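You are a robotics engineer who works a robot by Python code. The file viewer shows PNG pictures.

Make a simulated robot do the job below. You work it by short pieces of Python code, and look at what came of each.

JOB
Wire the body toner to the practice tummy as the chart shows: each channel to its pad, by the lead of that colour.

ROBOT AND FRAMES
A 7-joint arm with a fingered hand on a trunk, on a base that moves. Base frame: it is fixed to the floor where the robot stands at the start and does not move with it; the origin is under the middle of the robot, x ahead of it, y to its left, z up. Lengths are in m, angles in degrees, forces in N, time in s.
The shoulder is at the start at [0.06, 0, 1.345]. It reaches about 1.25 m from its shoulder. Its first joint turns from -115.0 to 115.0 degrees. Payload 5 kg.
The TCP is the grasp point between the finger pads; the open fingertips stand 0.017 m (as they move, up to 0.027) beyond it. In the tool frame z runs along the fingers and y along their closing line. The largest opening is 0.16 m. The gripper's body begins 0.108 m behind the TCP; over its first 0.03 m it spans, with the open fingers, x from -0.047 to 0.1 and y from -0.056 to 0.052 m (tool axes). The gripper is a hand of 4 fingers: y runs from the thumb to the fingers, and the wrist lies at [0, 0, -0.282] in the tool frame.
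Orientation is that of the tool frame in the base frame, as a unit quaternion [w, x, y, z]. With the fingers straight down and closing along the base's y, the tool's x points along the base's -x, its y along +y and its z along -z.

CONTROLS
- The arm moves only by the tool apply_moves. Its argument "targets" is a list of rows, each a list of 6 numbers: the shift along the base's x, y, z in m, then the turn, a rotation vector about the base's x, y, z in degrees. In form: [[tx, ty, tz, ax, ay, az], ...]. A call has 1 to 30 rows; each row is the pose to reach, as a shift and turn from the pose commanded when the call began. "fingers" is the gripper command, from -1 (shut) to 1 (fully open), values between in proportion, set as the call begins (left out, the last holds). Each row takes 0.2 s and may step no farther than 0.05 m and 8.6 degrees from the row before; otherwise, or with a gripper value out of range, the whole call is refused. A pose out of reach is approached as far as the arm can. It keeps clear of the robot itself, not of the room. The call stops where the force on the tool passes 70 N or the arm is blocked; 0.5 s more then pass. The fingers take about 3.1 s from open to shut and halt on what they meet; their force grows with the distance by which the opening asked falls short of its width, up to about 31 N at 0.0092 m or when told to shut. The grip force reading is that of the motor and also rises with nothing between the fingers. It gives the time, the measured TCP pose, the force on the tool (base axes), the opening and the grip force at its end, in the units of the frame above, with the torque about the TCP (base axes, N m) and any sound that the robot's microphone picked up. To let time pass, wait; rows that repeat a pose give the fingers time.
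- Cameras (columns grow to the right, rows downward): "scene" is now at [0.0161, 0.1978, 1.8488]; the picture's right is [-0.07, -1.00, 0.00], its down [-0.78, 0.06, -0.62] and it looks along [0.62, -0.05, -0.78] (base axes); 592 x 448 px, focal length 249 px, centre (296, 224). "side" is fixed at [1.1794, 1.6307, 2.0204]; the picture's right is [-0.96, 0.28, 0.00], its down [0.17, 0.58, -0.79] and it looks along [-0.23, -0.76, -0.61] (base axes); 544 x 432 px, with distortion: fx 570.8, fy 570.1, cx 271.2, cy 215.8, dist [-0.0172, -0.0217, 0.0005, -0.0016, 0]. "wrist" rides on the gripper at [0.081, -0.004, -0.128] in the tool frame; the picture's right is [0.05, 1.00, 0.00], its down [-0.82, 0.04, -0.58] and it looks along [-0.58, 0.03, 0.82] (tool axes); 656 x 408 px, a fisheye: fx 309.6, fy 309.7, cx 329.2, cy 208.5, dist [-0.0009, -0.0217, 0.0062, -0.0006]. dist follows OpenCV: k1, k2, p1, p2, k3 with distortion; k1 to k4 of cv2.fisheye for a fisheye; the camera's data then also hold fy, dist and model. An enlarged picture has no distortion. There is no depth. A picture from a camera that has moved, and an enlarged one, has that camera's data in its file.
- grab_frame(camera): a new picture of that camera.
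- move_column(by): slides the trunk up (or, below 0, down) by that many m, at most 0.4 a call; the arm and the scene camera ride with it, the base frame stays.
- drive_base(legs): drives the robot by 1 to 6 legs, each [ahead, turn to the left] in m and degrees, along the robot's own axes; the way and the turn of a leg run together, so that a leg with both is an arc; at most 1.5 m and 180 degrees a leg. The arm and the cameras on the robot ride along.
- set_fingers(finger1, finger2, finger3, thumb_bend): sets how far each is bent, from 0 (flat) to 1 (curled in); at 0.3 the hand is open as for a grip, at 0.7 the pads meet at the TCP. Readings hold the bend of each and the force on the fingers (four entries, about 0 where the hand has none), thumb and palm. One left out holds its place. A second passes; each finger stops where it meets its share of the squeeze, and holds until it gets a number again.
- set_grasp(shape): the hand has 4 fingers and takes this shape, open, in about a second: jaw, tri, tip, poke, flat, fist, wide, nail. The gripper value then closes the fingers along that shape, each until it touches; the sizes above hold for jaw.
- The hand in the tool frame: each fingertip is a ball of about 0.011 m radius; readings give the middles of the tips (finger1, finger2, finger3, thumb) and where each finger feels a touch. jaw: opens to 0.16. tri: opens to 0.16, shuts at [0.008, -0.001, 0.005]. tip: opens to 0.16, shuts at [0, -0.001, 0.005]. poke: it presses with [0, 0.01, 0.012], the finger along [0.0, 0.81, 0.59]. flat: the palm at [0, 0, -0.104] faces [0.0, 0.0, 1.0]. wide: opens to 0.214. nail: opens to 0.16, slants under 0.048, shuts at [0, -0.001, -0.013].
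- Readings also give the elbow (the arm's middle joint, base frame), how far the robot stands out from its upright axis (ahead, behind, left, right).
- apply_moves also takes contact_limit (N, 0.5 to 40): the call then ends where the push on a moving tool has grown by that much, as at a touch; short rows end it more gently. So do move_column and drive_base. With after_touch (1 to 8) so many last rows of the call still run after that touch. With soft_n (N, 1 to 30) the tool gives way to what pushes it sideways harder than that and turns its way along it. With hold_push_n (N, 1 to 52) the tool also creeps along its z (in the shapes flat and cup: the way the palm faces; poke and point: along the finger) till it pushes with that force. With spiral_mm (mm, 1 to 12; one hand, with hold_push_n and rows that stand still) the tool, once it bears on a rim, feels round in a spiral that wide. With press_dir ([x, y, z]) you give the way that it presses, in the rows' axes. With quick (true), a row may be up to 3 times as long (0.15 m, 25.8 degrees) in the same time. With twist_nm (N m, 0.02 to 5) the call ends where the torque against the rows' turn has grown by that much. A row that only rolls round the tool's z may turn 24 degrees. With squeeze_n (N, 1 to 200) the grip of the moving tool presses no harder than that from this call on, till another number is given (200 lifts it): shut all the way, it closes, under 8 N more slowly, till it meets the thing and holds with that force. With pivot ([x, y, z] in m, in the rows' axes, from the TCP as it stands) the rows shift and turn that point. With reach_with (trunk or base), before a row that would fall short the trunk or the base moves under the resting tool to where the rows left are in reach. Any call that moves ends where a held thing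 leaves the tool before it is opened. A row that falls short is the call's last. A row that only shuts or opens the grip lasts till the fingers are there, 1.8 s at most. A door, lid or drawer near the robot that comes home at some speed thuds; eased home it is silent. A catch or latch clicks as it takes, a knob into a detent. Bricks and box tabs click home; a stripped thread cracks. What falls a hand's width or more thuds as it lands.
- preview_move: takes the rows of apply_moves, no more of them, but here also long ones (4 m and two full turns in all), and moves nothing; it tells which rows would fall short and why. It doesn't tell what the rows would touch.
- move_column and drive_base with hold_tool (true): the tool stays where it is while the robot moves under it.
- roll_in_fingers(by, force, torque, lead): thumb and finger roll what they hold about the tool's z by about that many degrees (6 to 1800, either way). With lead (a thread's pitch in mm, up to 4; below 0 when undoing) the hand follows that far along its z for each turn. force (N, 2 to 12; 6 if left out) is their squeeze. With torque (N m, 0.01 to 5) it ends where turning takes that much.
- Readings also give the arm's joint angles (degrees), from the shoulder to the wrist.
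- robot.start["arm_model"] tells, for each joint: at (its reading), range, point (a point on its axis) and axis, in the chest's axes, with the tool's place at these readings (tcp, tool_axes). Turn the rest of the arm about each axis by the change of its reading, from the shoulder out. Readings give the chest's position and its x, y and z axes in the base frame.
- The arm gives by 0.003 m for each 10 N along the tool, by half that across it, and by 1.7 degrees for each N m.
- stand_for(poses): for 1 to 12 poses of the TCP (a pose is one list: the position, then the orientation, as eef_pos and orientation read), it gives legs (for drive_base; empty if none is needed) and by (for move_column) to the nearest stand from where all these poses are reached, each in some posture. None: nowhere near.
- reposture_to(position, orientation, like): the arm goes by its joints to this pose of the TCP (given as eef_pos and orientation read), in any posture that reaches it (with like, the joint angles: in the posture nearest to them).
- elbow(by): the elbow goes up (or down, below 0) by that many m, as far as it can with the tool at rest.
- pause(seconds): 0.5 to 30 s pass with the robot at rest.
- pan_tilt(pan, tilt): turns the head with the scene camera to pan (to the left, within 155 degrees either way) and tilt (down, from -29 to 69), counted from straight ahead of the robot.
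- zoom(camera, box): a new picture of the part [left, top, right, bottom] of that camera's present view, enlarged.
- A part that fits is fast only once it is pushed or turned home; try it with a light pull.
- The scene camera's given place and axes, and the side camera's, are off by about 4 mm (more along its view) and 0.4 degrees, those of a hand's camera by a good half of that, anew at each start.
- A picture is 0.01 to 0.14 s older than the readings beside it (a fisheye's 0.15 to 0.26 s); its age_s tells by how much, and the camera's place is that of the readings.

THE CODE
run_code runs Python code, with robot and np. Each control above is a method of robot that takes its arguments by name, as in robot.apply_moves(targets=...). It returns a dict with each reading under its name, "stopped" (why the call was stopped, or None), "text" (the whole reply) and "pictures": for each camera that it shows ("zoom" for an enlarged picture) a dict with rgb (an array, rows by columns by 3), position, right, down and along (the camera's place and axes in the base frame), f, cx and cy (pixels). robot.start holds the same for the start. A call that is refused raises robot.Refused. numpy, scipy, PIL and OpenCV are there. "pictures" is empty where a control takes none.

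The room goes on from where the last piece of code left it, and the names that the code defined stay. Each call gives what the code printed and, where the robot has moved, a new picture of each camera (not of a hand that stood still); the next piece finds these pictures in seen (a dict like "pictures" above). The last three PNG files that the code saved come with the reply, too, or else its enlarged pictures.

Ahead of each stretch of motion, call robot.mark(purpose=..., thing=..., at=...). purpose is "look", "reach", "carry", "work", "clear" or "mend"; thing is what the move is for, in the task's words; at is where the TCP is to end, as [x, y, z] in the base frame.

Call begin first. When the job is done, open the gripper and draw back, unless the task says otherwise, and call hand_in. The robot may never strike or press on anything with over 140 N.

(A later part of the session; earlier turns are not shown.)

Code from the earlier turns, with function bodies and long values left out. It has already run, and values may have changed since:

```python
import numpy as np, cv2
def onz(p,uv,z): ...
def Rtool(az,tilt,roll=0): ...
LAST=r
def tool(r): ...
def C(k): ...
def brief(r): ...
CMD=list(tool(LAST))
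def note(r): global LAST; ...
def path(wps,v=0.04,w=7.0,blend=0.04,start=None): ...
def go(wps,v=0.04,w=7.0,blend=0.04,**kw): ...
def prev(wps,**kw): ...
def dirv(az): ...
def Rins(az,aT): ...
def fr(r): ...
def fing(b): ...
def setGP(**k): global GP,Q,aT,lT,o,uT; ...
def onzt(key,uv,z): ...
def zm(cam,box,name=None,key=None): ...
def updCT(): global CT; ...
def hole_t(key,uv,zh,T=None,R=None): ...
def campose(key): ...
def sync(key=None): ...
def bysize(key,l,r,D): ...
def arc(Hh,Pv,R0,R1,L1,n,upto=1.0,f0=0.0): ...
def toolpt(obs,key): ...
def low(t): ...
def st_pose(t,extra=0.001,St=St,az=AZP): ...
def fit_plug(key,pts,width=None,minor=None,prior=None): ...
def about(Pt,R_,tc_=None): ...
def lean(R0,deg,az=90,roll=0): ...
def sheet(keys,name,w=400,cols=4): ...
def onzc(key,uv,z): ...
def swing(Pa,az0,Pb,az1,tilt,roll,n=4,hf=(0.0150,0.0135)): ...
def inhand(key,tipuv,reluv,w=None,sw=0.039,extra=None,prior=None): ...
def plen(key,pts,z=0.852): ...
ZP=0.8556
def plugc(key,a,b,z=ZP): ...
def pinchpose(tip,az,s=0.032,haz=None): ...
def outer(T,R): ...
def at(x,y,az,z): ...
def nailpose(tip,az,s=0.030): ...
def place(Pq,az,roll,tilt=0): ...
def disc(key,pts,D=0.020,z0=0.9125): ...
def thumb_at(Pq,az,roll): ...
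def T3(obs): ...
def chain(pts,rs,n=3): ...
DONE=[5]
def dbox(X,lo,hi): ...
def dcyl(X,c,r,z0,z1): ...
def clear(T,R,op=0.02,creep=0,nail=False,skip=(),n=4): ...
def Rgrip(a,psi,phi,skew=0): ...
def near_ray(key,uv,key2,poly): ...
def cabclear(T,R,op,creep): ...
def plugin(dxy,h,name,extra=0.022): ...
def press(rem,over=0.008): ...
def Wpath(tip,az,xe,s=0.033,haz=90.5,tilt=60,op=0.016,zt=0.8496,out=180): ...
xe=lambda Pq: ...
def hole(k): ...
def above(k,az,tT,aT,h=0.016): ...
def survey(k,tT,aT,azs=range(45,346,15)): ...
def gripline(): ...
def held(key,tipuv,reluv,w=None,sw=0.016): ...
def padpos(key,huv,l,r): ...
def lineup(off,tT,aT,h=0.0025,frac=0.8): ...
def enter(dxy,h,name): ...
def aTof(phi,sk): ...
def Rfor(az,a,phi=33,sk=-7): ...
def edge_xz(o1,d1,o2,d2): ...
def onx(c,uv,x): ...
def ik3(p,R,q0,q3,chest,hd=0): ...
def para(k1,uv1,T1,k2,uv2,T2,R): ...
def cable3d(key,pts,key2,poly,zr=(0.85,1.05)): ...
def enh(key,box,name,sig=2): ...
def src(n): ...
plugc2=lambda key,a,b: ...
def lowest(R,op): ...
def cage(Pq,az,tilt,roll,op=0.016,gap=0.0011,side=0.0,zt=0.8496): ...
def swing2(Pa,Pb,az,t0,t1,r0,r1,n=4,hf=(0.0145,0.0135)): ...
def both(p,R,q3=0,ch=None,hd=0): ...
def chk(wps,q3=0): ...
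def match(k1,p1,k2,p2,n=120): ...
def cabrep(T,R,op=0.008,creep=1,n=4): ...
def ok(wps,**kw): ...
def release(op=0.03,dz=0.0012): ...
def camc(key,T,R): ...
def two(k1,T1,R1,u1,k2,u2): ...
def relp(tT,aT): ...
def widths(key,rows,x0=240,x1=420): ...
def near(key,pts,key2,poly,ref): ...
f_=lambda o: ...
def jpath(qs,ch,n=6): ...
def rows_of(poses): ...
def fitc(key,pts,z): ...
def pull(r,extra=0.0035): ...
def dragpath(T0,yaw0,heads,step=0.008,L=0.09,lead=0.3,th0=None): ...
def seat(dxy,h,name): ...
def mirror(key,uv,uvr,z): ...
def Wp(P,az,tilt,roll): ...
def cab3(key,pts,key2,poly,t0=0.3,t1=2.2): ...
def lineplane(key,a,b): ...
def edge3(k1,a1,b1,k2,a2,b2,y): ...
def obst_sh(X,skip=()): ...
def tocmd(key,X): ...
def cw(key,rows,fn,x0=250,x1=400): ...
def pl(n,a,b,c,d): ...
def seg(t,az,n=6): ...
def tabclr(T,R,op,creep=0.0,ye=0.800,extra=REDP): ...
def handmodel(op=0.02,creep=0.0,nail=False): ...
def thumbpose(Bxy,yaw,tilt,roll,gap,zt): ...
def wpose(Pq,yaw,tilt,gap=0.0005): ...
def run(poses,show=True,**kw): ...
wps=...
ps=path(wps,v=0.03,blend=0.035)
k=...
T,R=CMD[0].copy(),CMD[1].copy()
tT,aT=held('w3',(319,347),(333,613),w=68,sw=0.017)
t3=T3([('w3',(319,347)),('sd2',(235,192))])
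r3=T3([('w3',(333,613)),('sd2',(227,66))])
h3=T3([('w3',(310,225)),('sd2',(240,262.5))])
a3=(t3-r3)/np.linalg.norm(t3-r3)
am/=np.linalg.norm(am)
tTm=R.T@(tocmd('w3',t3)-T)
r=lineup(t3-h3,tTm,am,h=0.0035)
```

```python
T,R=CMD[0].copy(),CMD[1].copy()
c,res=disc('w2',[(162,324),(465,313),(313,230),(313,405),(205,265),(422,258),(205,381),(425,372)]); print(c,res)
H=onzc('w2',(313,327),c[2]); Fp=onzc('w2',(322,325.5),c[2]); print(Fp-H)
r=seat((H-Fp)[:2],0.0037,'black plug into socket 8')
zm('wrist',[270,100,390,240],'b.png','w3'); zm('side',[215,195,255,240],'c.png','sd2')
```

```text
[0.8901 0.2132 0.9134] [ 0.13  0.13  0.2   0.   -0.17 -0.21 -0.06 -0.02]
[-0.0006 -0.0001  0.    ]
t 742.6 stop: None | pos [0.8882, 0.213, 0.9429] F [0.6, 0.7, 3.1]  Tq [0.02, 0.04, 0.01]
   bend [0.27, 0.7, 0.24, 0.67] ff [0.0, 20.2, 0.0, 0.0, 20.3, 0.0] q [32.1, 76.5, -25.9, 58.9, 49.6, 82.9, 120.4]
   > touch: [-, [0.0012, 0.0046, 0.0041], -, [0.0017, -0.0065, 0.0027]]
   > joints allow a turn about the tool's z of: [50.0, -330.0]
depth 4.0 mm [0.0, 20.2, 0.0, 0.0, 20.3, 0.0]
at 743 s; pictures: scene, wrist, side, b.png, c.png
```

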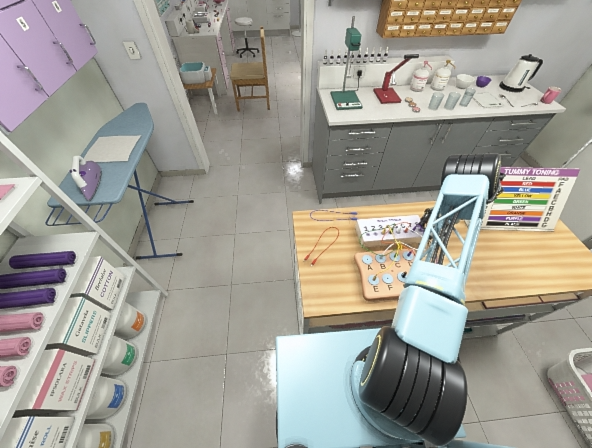

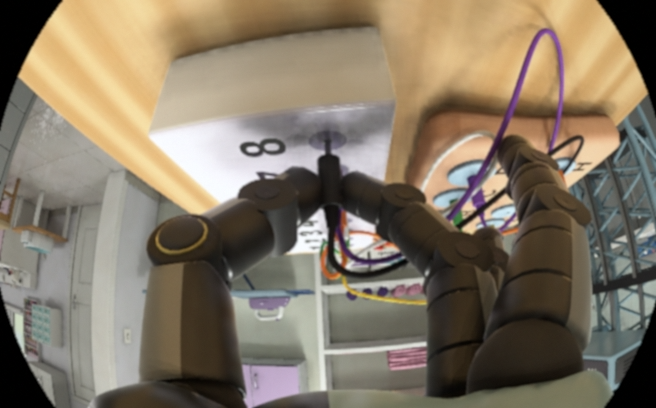

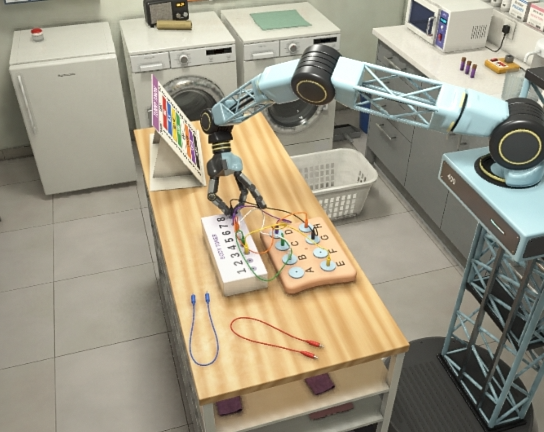

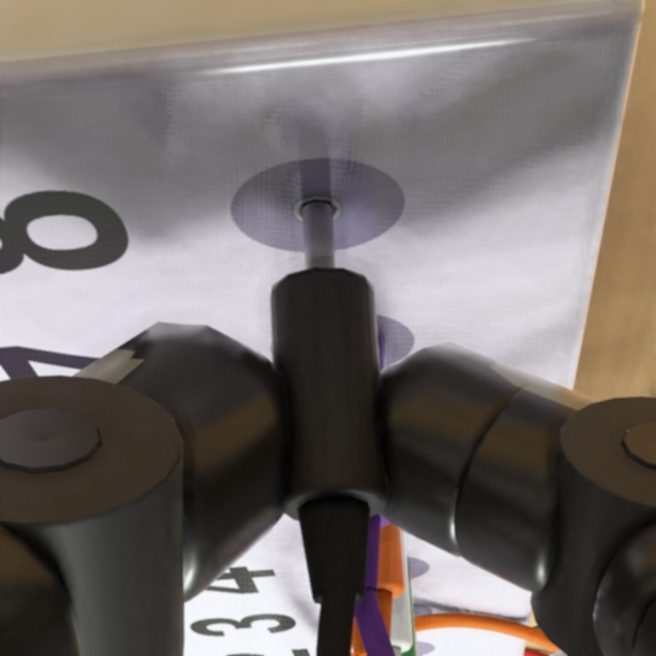

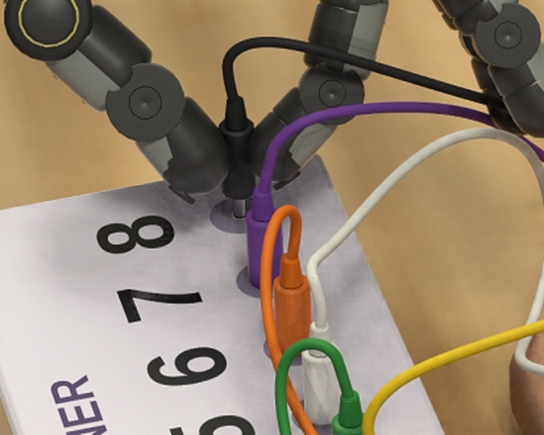

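```python
r=press(0.0095,0.0072)
if 'snap' in r['text']:
    robot.mark(purpose='work',thing='black plug in socket 8: light pull',at=[float(x) for x in CMD[0]+[0,0,0.008]]); r=pull(r,0.003 if not r['stopped'] else 0.0018); fr(r)
zm('wrist',[270,100,390,240],'b.png','w3'); zm('side',[215,195,255,240],'c.png','sd2')
```

```text
t 744.0 stop: None | pos [0.8885, 0.2134, 0.9316] F [0.3, 3.0, 17.0]  Tq [0.05, -0.08, 0.0]
   bend [0.27, 0.7, 0.24, 0.67] ff [0.1, 23.1, 0.0, 0.0, 27.6, 0.0] q [32.4, 77.7, -25.6, 57.8, 49.8, 82.6, 120.4]
   > touch: [-, [0.001, 0.0046, 0.0046], -, [0.0035, -0.0089, 0.0056]]
   > joints allow a turn about the tool's z of: [50.0, -330.0]
   > heard: snap
744.0 tip op 0.009 bend [0.27, 0.7, 0.24, 0.67] tips [[0.0297, 0.094, 0.0035], [-0.0002, 0.0116, 0.005], [-0.0297, 0.0982, 0.0029], [-0.0009, -0.0147, 0.0034]] ff [0.1, 23.1, 0.0, 0.0, 27.6, 0.0]
pull [0.4, 0.8, -1.9] None []
744.7 tip op 0.0088 bend [0.27, 0.7, 0.24, 0.67] tips [[0.0297, 0.094, 0.0035], [-0.0002, 0.0116, 0.005], [-0.0297, 0.0982, 0.0029], [-0.0003, -0.0146, 0.0022]] ff [0.1, 20.6, 0.1, 0.0, 20.4, 0.0]
at 745 s; pictures: scene, wrist, side, b.png, c.png
```

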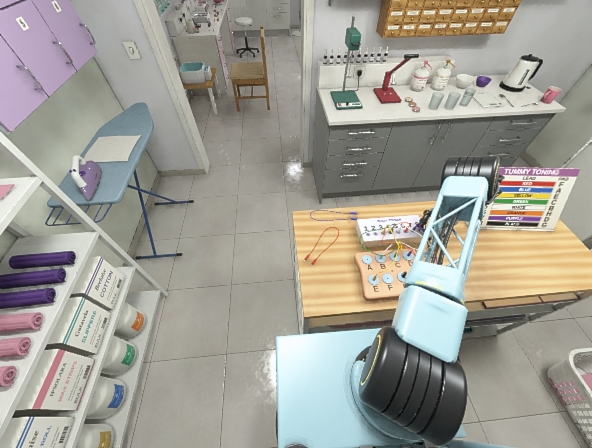

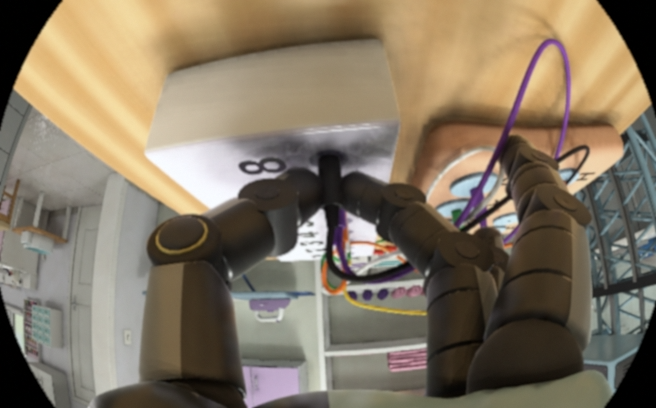

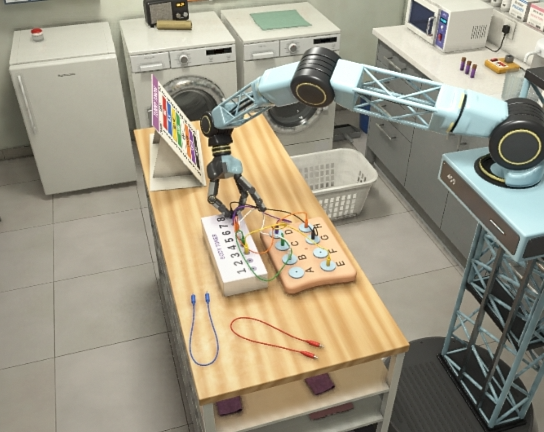

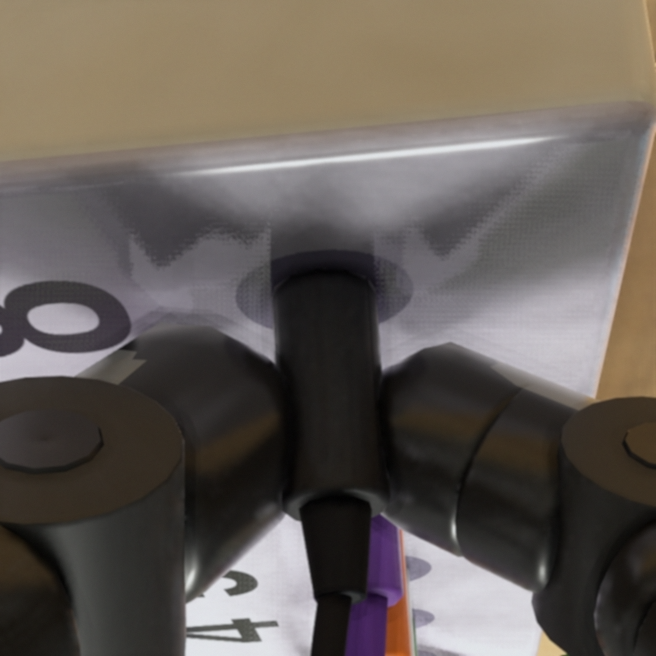

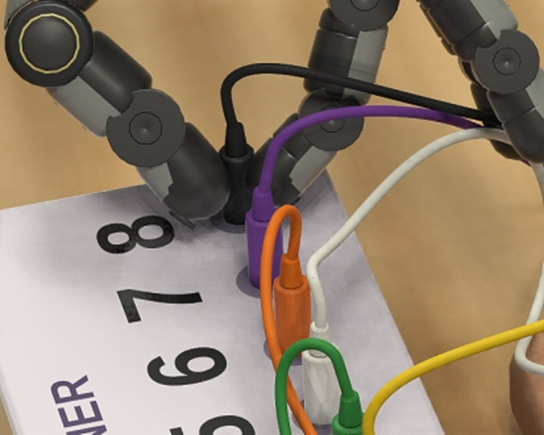

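```python
T,R=CMD[0].copy(),CMD[1].copy()
r=run([(T+[0,0,0.0012],R)]*3,show=False); print(r['wrist_force'],r.get('mean force'),[l for l in r['text'].split('\n') if 'heard' in l])
zm('side',[170,270,240,380],'b.png','sd5'); zm('scene',[300,195,380,235],'a.png','sc5'); zm('wrist',[270,100,390,240],'c.png','w3')
```

```text
[0.2, 0.3, -7.0] [-0.45, -0.15, -7.8] []
at 745 s; pictures: scene, wrist, side, b.png, a.png, c.png
```

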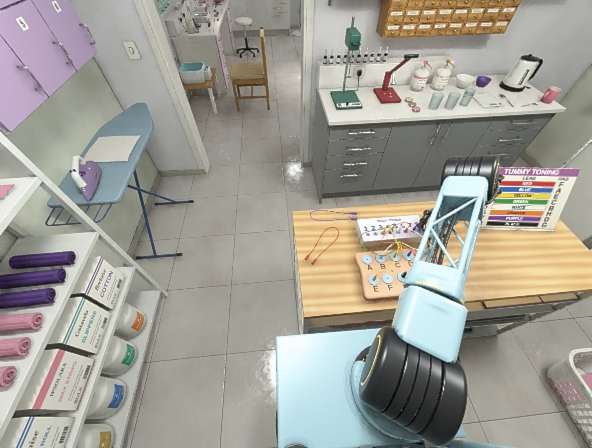

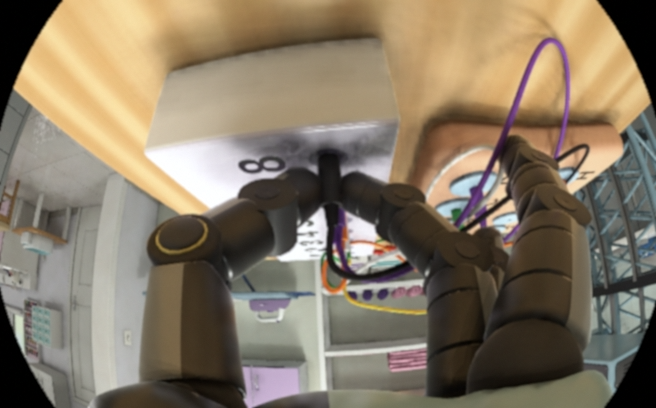

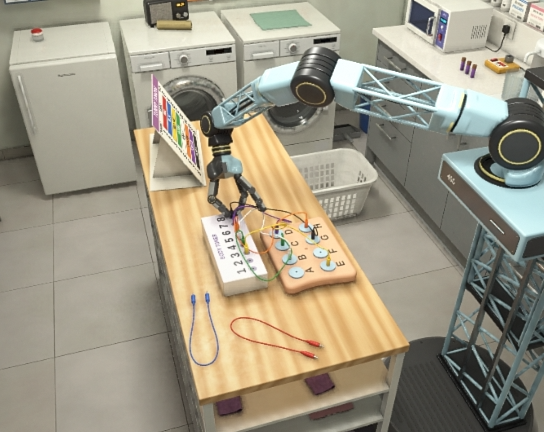

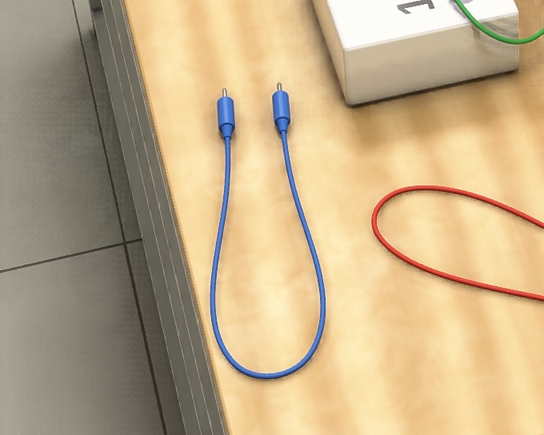

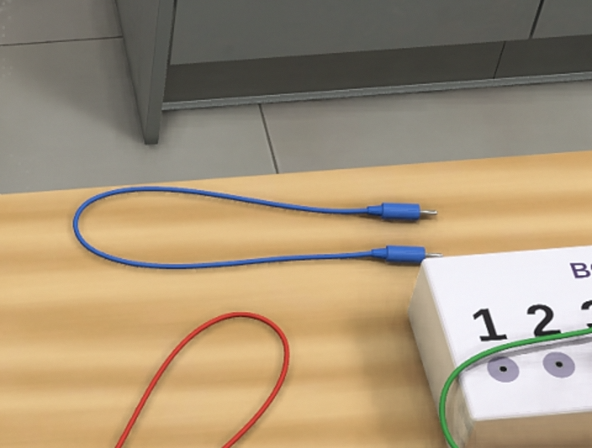

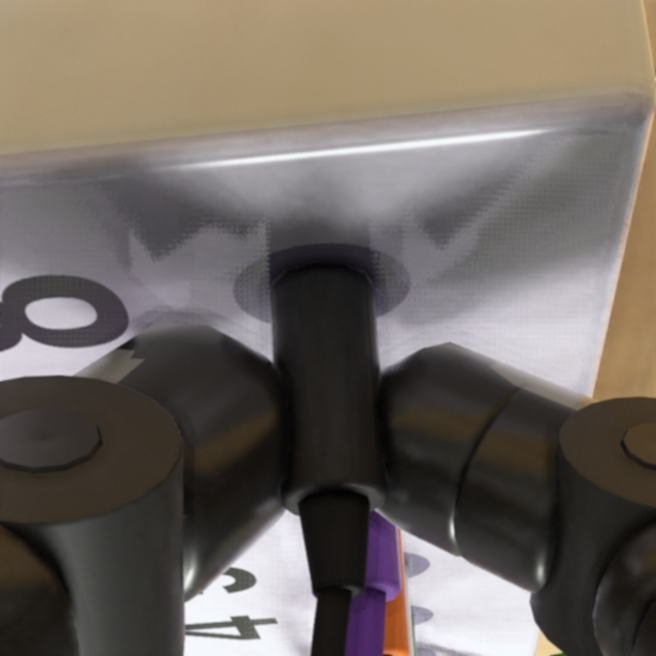

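```python
DONE.append(8)
BL_=pl('blueRear',(437,214),(367,211),(224,88),(227,137))
for uv in ((0,194),(300,172),(590,151)): print(onz(C('sc5'),uv,0.8496))
for uv in ((124,0),(175,215),(228,430)): print(onz(C('sd5'),uv,0.8496))
tB,azB=BL_; tB[2]=ZP
F2B=np.array([0.0003,0.0192,0.006]); FN=[F2B+[s*0.006,0.001,0.0135] for s in (-1,1)]
def f2b(op): return np.array([0.0,op/2+0.0102,0.006])
def fingerpose(Bxy,yaw,tilt,roll,h,zt,op):
    R_=Rtool(yaw,tilt,roll); return np.r_[Bxy[:2],zt+h]-R_@f2b(op),R_
op=0.026
B0=tB[:2]-0.035*dirv(azB)[:2]+0.0185*dirv(azB-90)[:2]
B1=np.array([1.1135-0.016,B0[1]+0.006])
chB=[0.215,0.6574,1.17]
for (B,yaw,tilt,roll,h) in [(B0,232,0,0,0.0145),(0.3*B0+0.7*B1,236,0,0,0.0145),(0.15*B0+0.85*B1,242,20,-6,0.0155),(0.05*B0+0.95*B1,254,40,-15,0.015),(B1,266,58,-23,0.0133)]:
    p,R_=fingerpose(B,yaw,tilt,roll,h,0.8496,op)
    print(np.round(p,3),clear(p,R_,op,n=4),'d %.2f'%np.linalg.norm(p-0.282*R_[:,2]-np.array(chB)-[0.06,0,0]),[q for q in both(p,R_,0,chB) if q[5]>0],[q for q in both(p,R_,30,chB) if q[5]>0])
```

```text
[1.0631 0.4521 0.8568] [0.0001 0.0001]
[1.0698 0.5014 0.8573] [0. 0.]
blueRear az 262.1 len 0.0497
[1.1155 0.7606 0.8496]
[1.1176 0.5394 0.8496]
[1.1194 0.3217 0.8496]
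[1.1183 0.33   0.8496]
[1.1167 0.556  0.8496]
[1.1141 0.7413 0.8496]
[1.068 0.475 0.87 ] [(0.6, 'f2', 'table'), (0.8, 'th', 'table'), (6.6, 'f1', 'toner'), (23.1, 'f1', 'table')] d 0.81 [[13, 55, 0, 75, 0, 49, -155]] [[30, 59, 30, 75, -32, 54, -135]]
[1.102 0.481 0.87 ] [(0.6, 'f2', 'table'), (1.7, 'th', 'table'), (11.2, 'f1', 'toner'), (23.1, 'f1', 'table')] d 0.85 [[12, 59, 0, 68, 0, 54, -158]] [[28, 63, 30, 68, -32, 58, -140]]
[1.112 0.485 0.868] [(2.1, 'f2', 'table'), (6.6, 'th', 'table'), (17.0, 'f1', 'toner'), (23.2, 'f3', 'table')] d 0.91 [[6, 70, 0, 48, -17, 76, -153]] [[18, 72, 30, 48, -45, 83, -143]]
[1.119 0.492 0.863] [(3.0, 'f2', 'table'), (10.0, 'th', 'table'), (18.6, 'f1', 'toner'), (25.9, 'f3', 'table')] d 0.95 [[0, 83, 0, 28, -35, 95, -165]] [[7, 84, 30, 28, -63, 100, -160]]
[1.12  0.499 0.857] [(2.1, 'f2', 'table'), (11.4, 'th', 'table'), (27.5, 'f3', 'table'), (30.8, 'f1', 'toner')] d 0.94 [[-5, 84, 0, 36, -54, 93, -170]] [[4, 86, 30, 36, -82, 102, -167]]
at 745 s; pictures: none, as the robot has not moved
```

```python
T,R=CMD[0].copy(),CMD[1].copy(); ch=LAST['chest position']; DZ=0.235
T1=T-[0,0,0.002]-0.055*R[:,2]; T2=T1-0.02*R[:,2]+[0,0,0.08]
q2=ik3(T2,R,np.array(LAST['joint angles']),-20,ch); print(np.round(q2))
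Tc,Rc=fingerpose(B0,231,0,0,0.0145,0.8496,op); Tu=Tc+[0,0,0.035+DZ]
qe=ik3(Tu,Rc,np.array([13,48,0,75,0,57,-155.]),5,ch); print(np.round(qe))
jp=jpath([q2,qe],ch,10)
jp=[(np.array([p[0]-0.03*np.sin(np.pi*(i+1)/10),p[1],max(p[2],z)]),R_) for i,((p,R_),z) in enumerate(zip(jp[:-1],[1.11,1.13,1.14,1.145,1.145,1.145,1.145,1.145,1.14]))]
wps=[(T1,R),(T2,R)]+jp+[(Tu,Rc)]
for p,R_ in wps: print(np.round(p,3),np.round(R_[:,2],2),clear(p,R_,0.03,n=1),[q for q in both(p,R_) if q[5]>0])
ok(wps)
```

```text
[ 38.  68. -20.  55.  40.  90. 126.]
[  16.   50.    5.   75.   -5.   56. -151.]
[0.889 0.183 0.98 ] [ 0.    0.58 -0.82] [(22.5, 'f2', 'plug8')] [[46, 74, 0, 54, 24, 80, 132]]
[0.889 0.171 1.076] [ 0.    0.58 -0.82] [(104.4, 'th', 'plug8')] [[47, 67, 0, 55, 24, 86, 134]]
[0.897 0.195 1.11 ] [-0.04  0.53 -0.85] [(130.5, 'f2', 'plug8')] [[44, 62, 0, 59, 21, 84, 106]]
[0.906 0.22  1.13 ] [-0.07  0.48 -0.88] [(144.0, 'f2', 'plug8')] [[41, 59, 0, 63, 18, 82, 77]]
[0.917 0.246 1.14 ] [-0.1   0.42 -0.9 ] [(153.6, 'f2', 'plug8')] [[38, 56, 0, 66, 16, 79, 48]]
[0.93  0.273 1.145] [-0.12  0.36 -0.93] [(164.5, 'f2', 'plug7')] [[35, 54, 0, 68, 13, 76, 19]]
[0.947 0.301 1.145] [-0.13  0.29 -0.95] [(175.5, 'th', 'plug5')] [[32, 52, 0, 71, 11, 73, -9]]
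[0.966 0.331 1.145] [-0.13  0.23 -0.97] [(174.1, 'th', 'plug5')] [[28, 51, 0, 72, 9, 70, -38]]
[0.989 0.363 1.145] [-0.11  0.16 -0.98] [(180.7, 'th', 'plug4')] [[25, 50, 0, 74, 6, 66, -67]]
[1.014 0.398 1.145] [-0.09  0.1  -0.99] [(196.1, 'th', 'plug4')] [[21, 50, 0, 74, 4, 63, -96]]
[1.041 0.435 1.14 ] [-0.05  0.05 -1.  ] [(213.8, 'th', 'toner')] [[17, 50, 0, 75, 2, 59, -125]]
[1.068 0.475 1.14 ] [ 0.  0. -1.] [(216.3, 'f2', 'toner')] [[13, 50, 0, 75, 0, 56, -154]]
every row is in reach
at 745 s; pictures: scene, wrist, side
```

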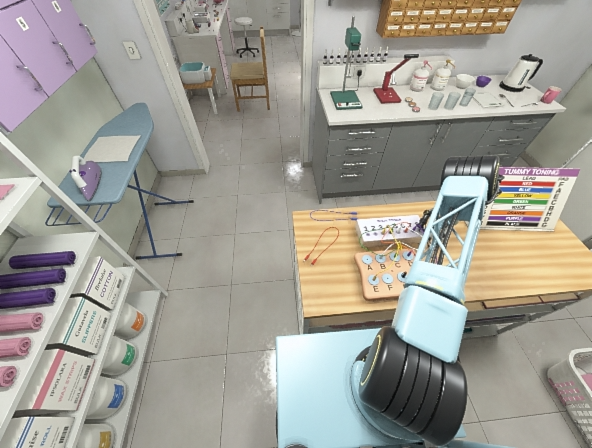

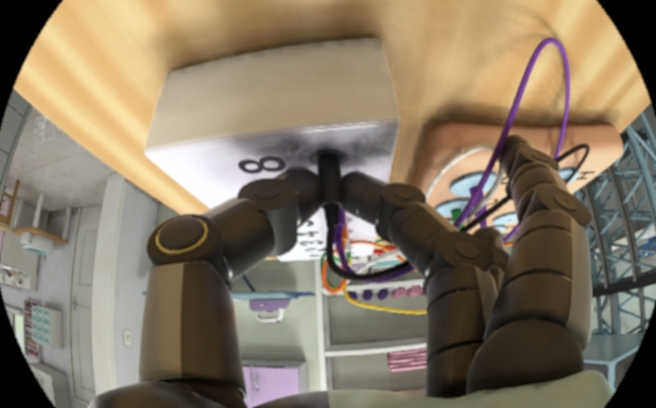

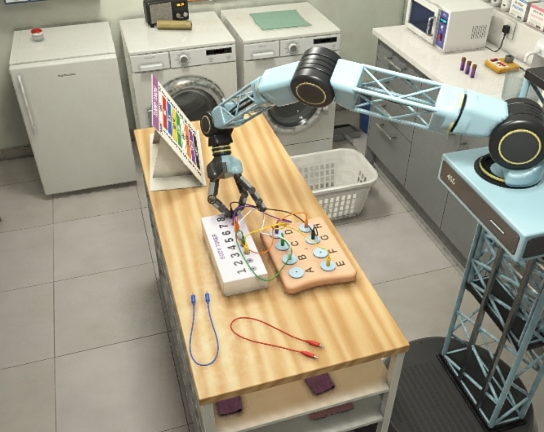

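```python
robot.mark(purpose='clear',thing='black plug in socket 8',at=[float(x) for x in T2])
release(op=op,dz=0.0012)
ps=path(wps,v=0.035,w=7.5,blend=0.03); print(len(ps))
r=run(ps[:4])
zm('side',[195,160,345,280],'b.png','sd2')
```

```text
50
t 747.8 stop: None | pos [0.8883, 0.175, 1.0365] F [0.2, 0.0, -0.4]  Tq [0.03, 0.03, 0.02]
   bend [0.01, 0.63, 0.01, 0.64] ff [0.0, 0.0, 0.0, 0.0, 0.0, 0.1] q [33.9, 72.2, -28.1, 55.2, 48.0, 90.3, 122.8]
   > joints allow a turn about the tool's z of: [50.0, -330.0]
at 748 s; pictures: scene, wrist, side, b.png
```

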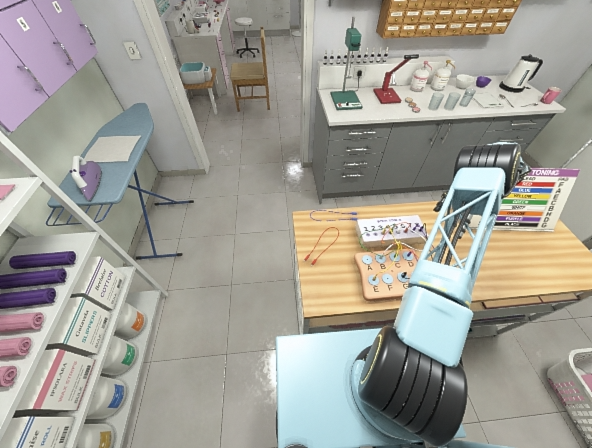

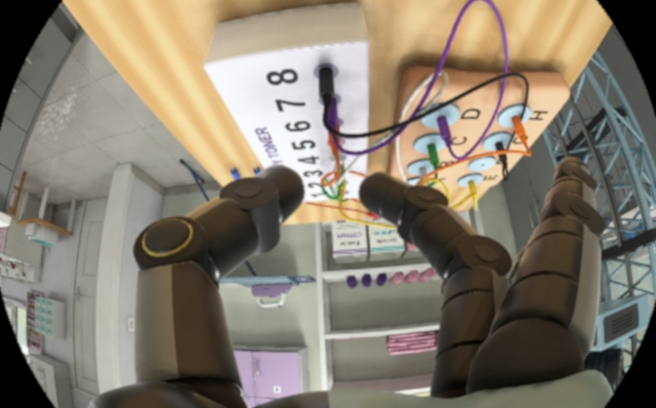

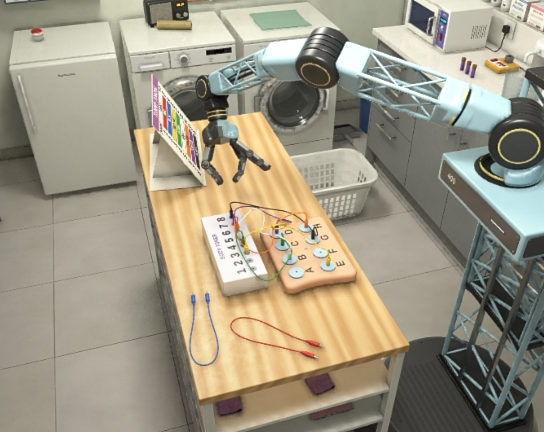

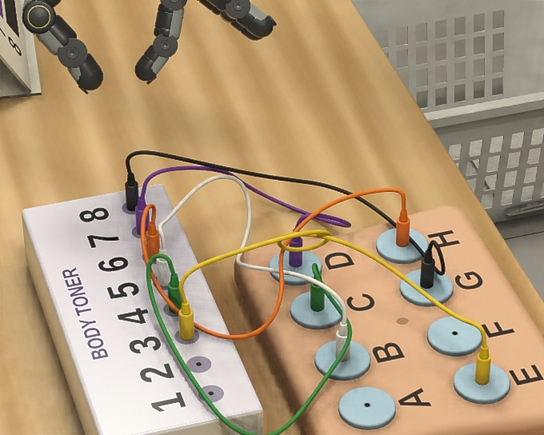

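```python
robot.mark(purpose='reach',thing='blue plug',at=[float(x) for x in Tc])
r=run(ps[4:])
if not r['stopped']:
    print(r['elbow'],r['chest position'])
    T0_,R0_=tool(LAST); c0=np.array(LAST['chest position'])
    r=note(robot.move_column(by=-DZ)); brief(r); print(r['elbow'],r['chest position'])
    T1_,R1_=tool(r); CMD[:]=[CMD[0]+T1_-T0_,CMD[1]]; print(CMD[0])
    zm('wrist',[230,40,430,260],'a.png','w1'); zm('side',[160,250,250,350],'b.png','sd2')
```

```text
t 757.8 stop: None | pos [1.0661, 0.474, 1.1373] F [0.3, -0.2, -0.6]  Tq [0.02, -0.05, -0.01]
   bend [0.01, 0.63, 0.01, 0.64] ff [0.1, 0.0, 0.0, 0.0, 0.0, 0.1] q [28.5, 52.5, 27.7, 75.4, -25.7, 58.2, -137.8]
   > joints allow a turn about the tool's z of: [360.0, -50.0]
[0.6538, 0.4721, 1.6293] [0.2166, 0.6569, 1.3548]
t 761.1 stop: None | pos [1.067, 0.4743, 0.9039] F [-0.3, 0.3, -0.2]  Tq [0.01, 0.02, 0.0]
   bend [0.01, 0.63, 0.01, 0.64] ff [0.0, 0.0, 0.0, 0.1, 0.0, 0.0] q [28.2, 52.4, 27.3, 75.3, -25.2, 58.1, -137.9]
[0.6541, 0.4716, 1.394] [0.2162, 0.6579, 1.1206]
[1.0684 0.475  0.9067]
at 761 s; pictures: scene, wrist, side, a.png, b.png
```

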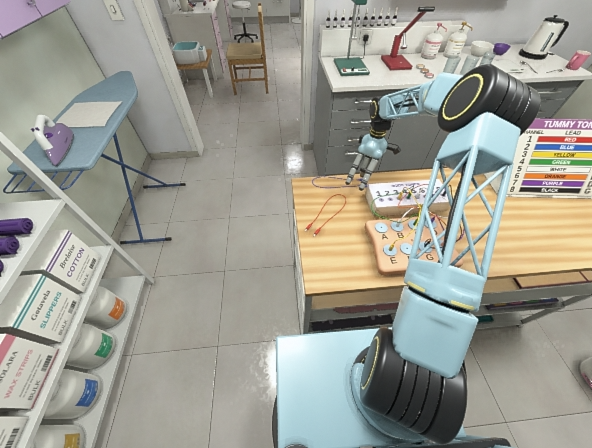

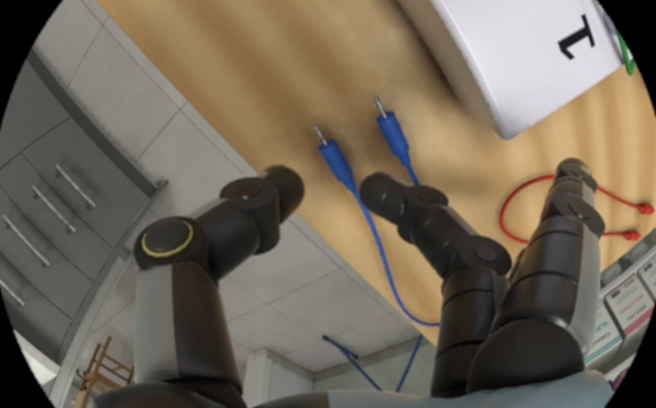

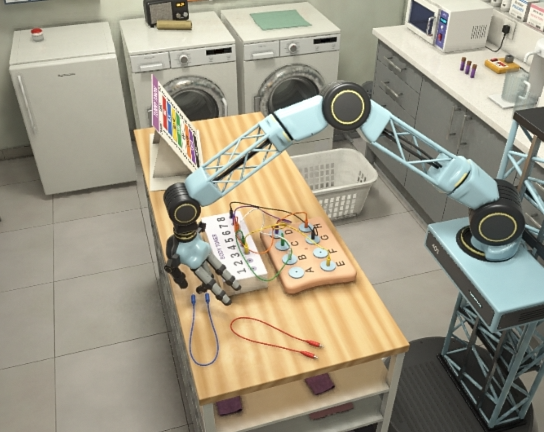

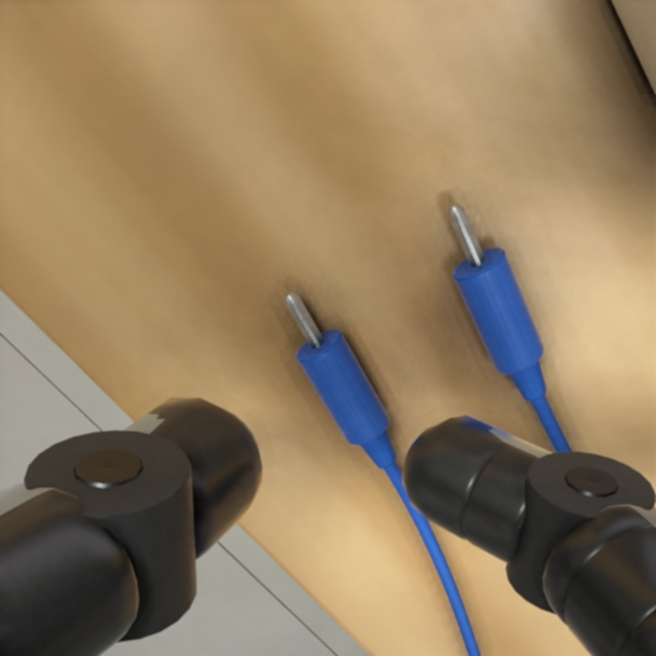

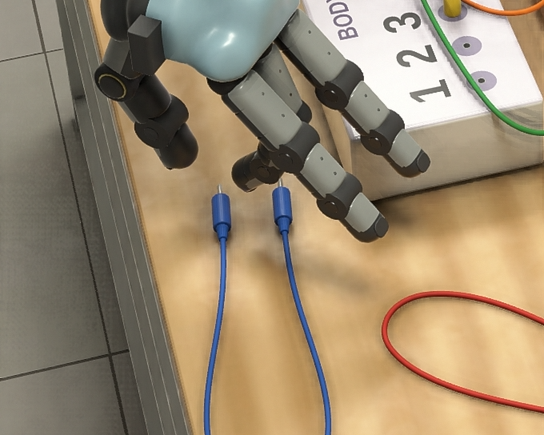

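```python
T,R=CMD[0].copy(),CMD[1].copy()
t3=T3([('w1',(290,293)),('sd2',(219,184))]); tc=tocmd('w1',t3); r3=tocmd('w1',T3([('w1',(388,463)),('sd2',(222,235))])); print(tc,r3)
zt=0.5*(tc[2]+r3[2])-0.0066
for z in (zt+0.003,zt+0.006,zt+0.009): plugc('w1',(290,293),(388,463),z)
t,az=plugc('w1',(290,293),(388,463),zt+0.006); t2,_=plugc('w1',(455,206),(535,397),zt+0.006)
E_=[onzc('w1',uv,zt) for uv in ((0,290),(130,418),(370,655))]; print(E_); xe=E_[2][0]
B0=t[:2]-0.036*dirv(az)[:2]+0.0187*dirv(az-90)[:2]
B1=np.array([xe-0.0035-0.016,B0[1]+0.004])
seq=[(B0,231,0,0,0.0145),(0.3*B0+0.7*B1,236,0,0,0.0145),(0.15*B0+0.85*B1,244,20,-5,0.0155),(0.05*B0+0.95*B1,256,42,-14,0.015),(B1,265,58,-23,0.0133)]
wps=[fingerpose(B,yaw,tilt,roll,h,zt,op) for B,yaw,tilt,roll,h in seq]
for p,R_ in wps: print(np.round(p,3),clear(p-[0,0,zt-0.8496],R_,op,n=3))
prev(wps)
```

```text
[1.0617 0.4522 0.8562] [0.0014 0.0014]
[1.0684 0.5006 0.8586] [0.0015 0.0015]
[1.0659 0.454  0.8598] [1.0721 0.5024 0.862 ]
tip [1.0651 0.455  0.8573] az 262.1 len 0.0508
tip [1.0643 0.4542 0.8603] az 262.1 len 0.0499
tip [1.0636 0.4534 0.8633] az 262.1 len 0.0490
tip [1.0643 0.4542 0.8603] az 262.1 len 0.0499
tip [1.0254 0.4596 0.8603] az 261.7 len 0.0497
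[array([1.1189, 0.4163, 0.8543]), array([1.118 , 0.4577, 0.8543]), array([1.116 , 0.562 , 0.8543])]
[1.069 0.478 0.875] [(0.6, 'f2', 'table'), (0.8, 'th', 'table'), (10.2, 'f1', 'toner')]
[1.102 0.482 0.875] [(0.6, 'f2', 'table'), (1.5, 'th', 'table'), (12.3, 'f1', 'toner')]
[1.112 0.487 0.873] [(2.1, 'f2', 'table'), (7.3, 'th', 'table'), (14.7, 'f1', 'toner')]
[1.118 0.494 0.868] [(3.1, 'f2', 'table'), (9.9, 'th', 'table'), (16.4, 'f1', 'toner')]
[1.119 0.499 0.861] [(2.1, 'f2', 'table'), (10.4, 'th', 'table'), (27.5, 'f3', 'table')]
every row is in reach
fingertips at the last pose, as now bent (base frame): [[1.015, 0.505, 0.937], [1.094, 0.496, 0.864], [0.998, 0.538, 0.89], [1.14, 0.493, 0.846]]
at 761 s; pictures: scene, wrist, side
```

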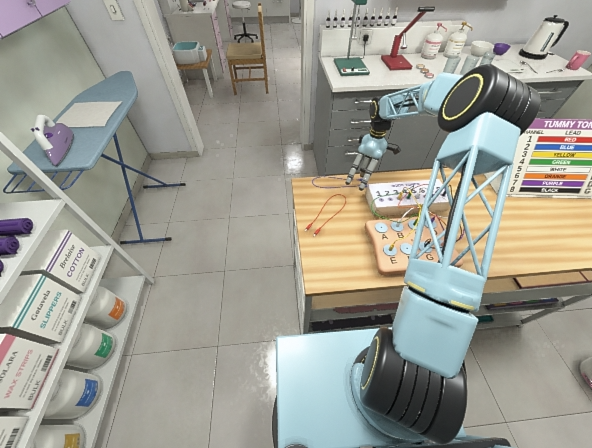

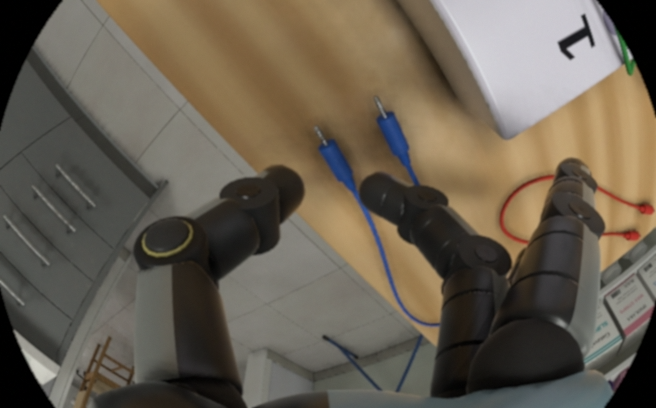

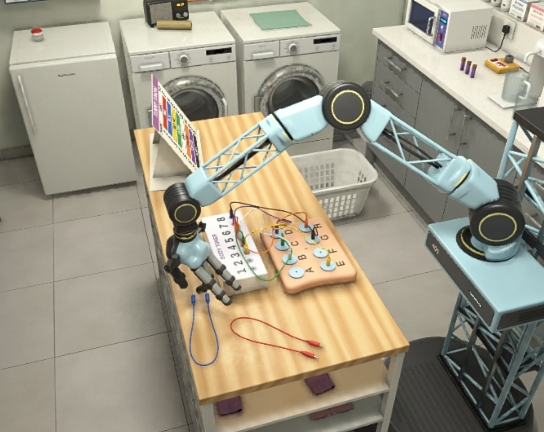

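```python
Tc,Rc=fingerpose(B0,231,0,0,0.0135,zt,op)
robot.mark(purpose='reach',thing='blue plug',at=[float(x) for x in Tc])
r=run([(Tc+[0,0,h],Rc) for h in (0.024,0.014,0.007,0.004,0.002,0.0005,-0.001,-0.0025,-0.004)],contact_limit=1.5); fr(r); print(CMD[0]-Tc)
zm('wrist',[240,60,420,260],'a.png','w1'); zm('side',[165,260,235,330],'b.png','sd2')
```

```text
t 763.9 stop: stopped in row 9: the force on the tool changed by as much as was asked; the commanded pose now lies on the row's line, as far along as the tool got | pos [1.0658, 0.478, 0.8691] F [0.3, 0.0, 0.2]  Tq [-0.05, 0.0, 0.02]
   bend [0.01, 0.63, 0.01, 0.64] ff [0.1, 0.1, 0.0, 0.1, 0.5, 0.0] q [27.7, 54.5, 26.5, 75.8, -26.1, 55.5, -137.2]
   > touch: [-, -, -, [0.0037, -0.0289, 0.0186]]
   > joints allow a turn about the tool's z of: [360.0, -50.0]
   > stopped in row 9: the force on the tool changed by as much as was asked; the commanded pose now lies on the row's line, as far along as the tool got
763.9 tip op 0.0258 bend [0.01, 0.63, 0.01, 0.64] tips [[0.0304, 0.1248, -0.0148], [0.0, 0.024, 0.0061], [-0.0299, 0.125, -0.0149], [-0.0004, -0.0258, 0.0037]] ff [0.1, 0.1, 0.0, 0.1, 0.5, 0.0]
[-0.003   0.0002 -0.0047]
at 764 s; pictures: scene, wrist, side, a.png, b.png
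```

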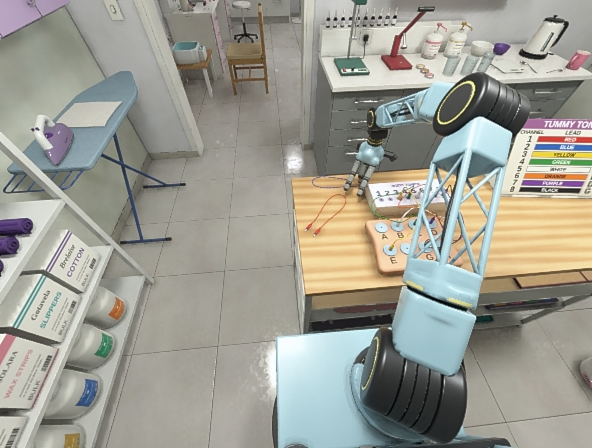

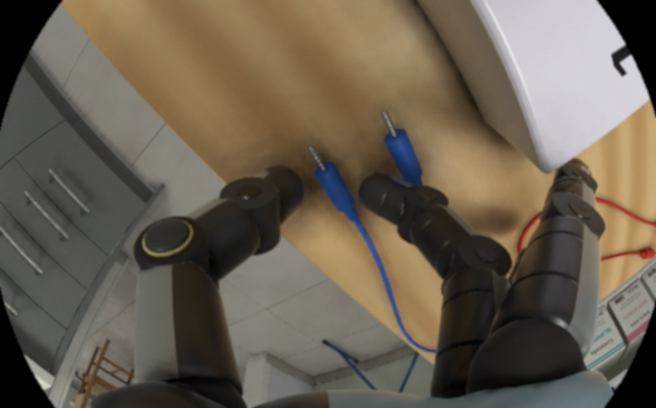

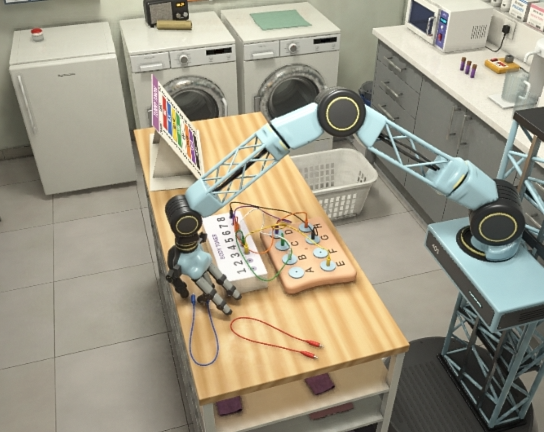

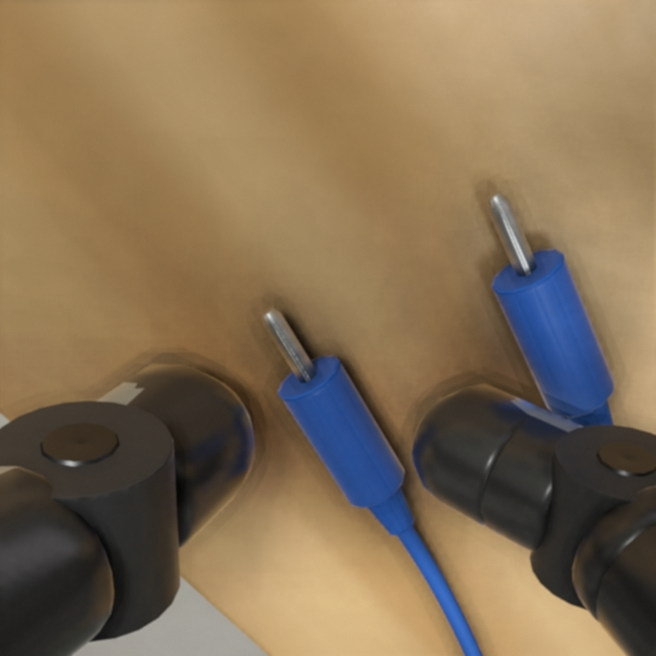

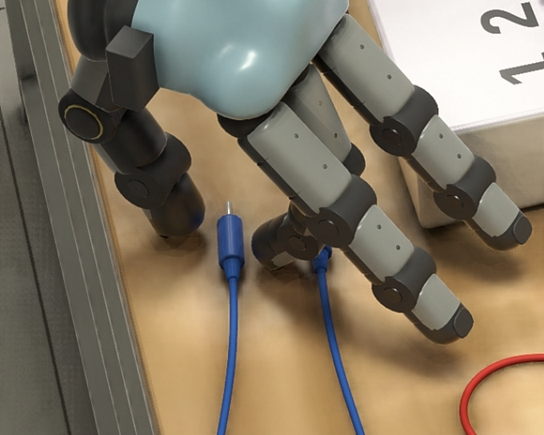

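```python
T,R=CMD[0].copy(),CMD[1].copy(); zt=(T+R@np.array([0.0037,-0.0289,0.0186]))[2]; print(zt)
t,az=plugc('w1',(268,310),(402,530),zt+0.006)
B=T+R@np.array([0,0.024,0.0061]); print('finger s',(t-B)@dirv(az),'lat',(B-t)@dirv(az-90),B)
E_=[onzc('w1',uv,zt) for uv in ((0,415),(182,578),(268,655))]; print(E_); xe=E_[1][0]
Bm=np.array([xe-0.016-0.012,B[1]+0.0005])
w=[fingerpose(B[:2]+[0.003,-0.001],231.5,0,0,0.0135,zt,0.0276),fingerpose(Bm,236,0,0,0.0137,zt,0.0276)]
robot.mark(purpose='work',thing='blue plug: slide it to the table edge',at=[float(x) for x in w[-1][0]])
r=go(w,v=0.007,w=4,blend=0.002,contact_limit=3); fr(r)
zm('wrist',[240,60,420,260],'a.png','w1'); zm('side',[160,260,240,380],'b.png','sd2')
```

```text
0.8505180787504211
tip [1.062  0.4551 0.8565] az 261.6 len 0.0513
finger s 0.03552121107771237 lat 0.02011866317575135 [1.0472 0.4932 0.863 ]
[array([1.1164, 0.4441, 0.8505]), array([1.1155, 0.4933, 0.8505]), array([1.115 , 0.5215, 0.8505])]
t 766.2 stop: None | pos [1.1066, 0.4797, 0.8692] F [-0.3, 0.5, 0.3]  Tq [0.0, -0.02, -0.01]
   bend [0.01, 0.63, 0.01, 0.64] ff [0.0, 0.1, 0.0, 0.1, 0.1, 0.0] q [25.4, 59.1, 27.3, 66.2, -27.2, 61.0, -142.7]
   > joints allow a turn about the tool's z of: [360.0, -40.0]
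766.2 tip op 0.0258 bend [0.01, 0.63, 0.01, 0.64] tips [[0.0304, 0.1248, -0.0148], [0.0, 0.024, 0.0061], [-0.0299, 0.125, -0.0149], [-0.0004, -0.0258, 0.0037]] ff [0.0, 0.1, 0.0, 0.1, 0.1, 0.0]
at 766 s; pictures: scene, wrist, side, a.png, b.png
```

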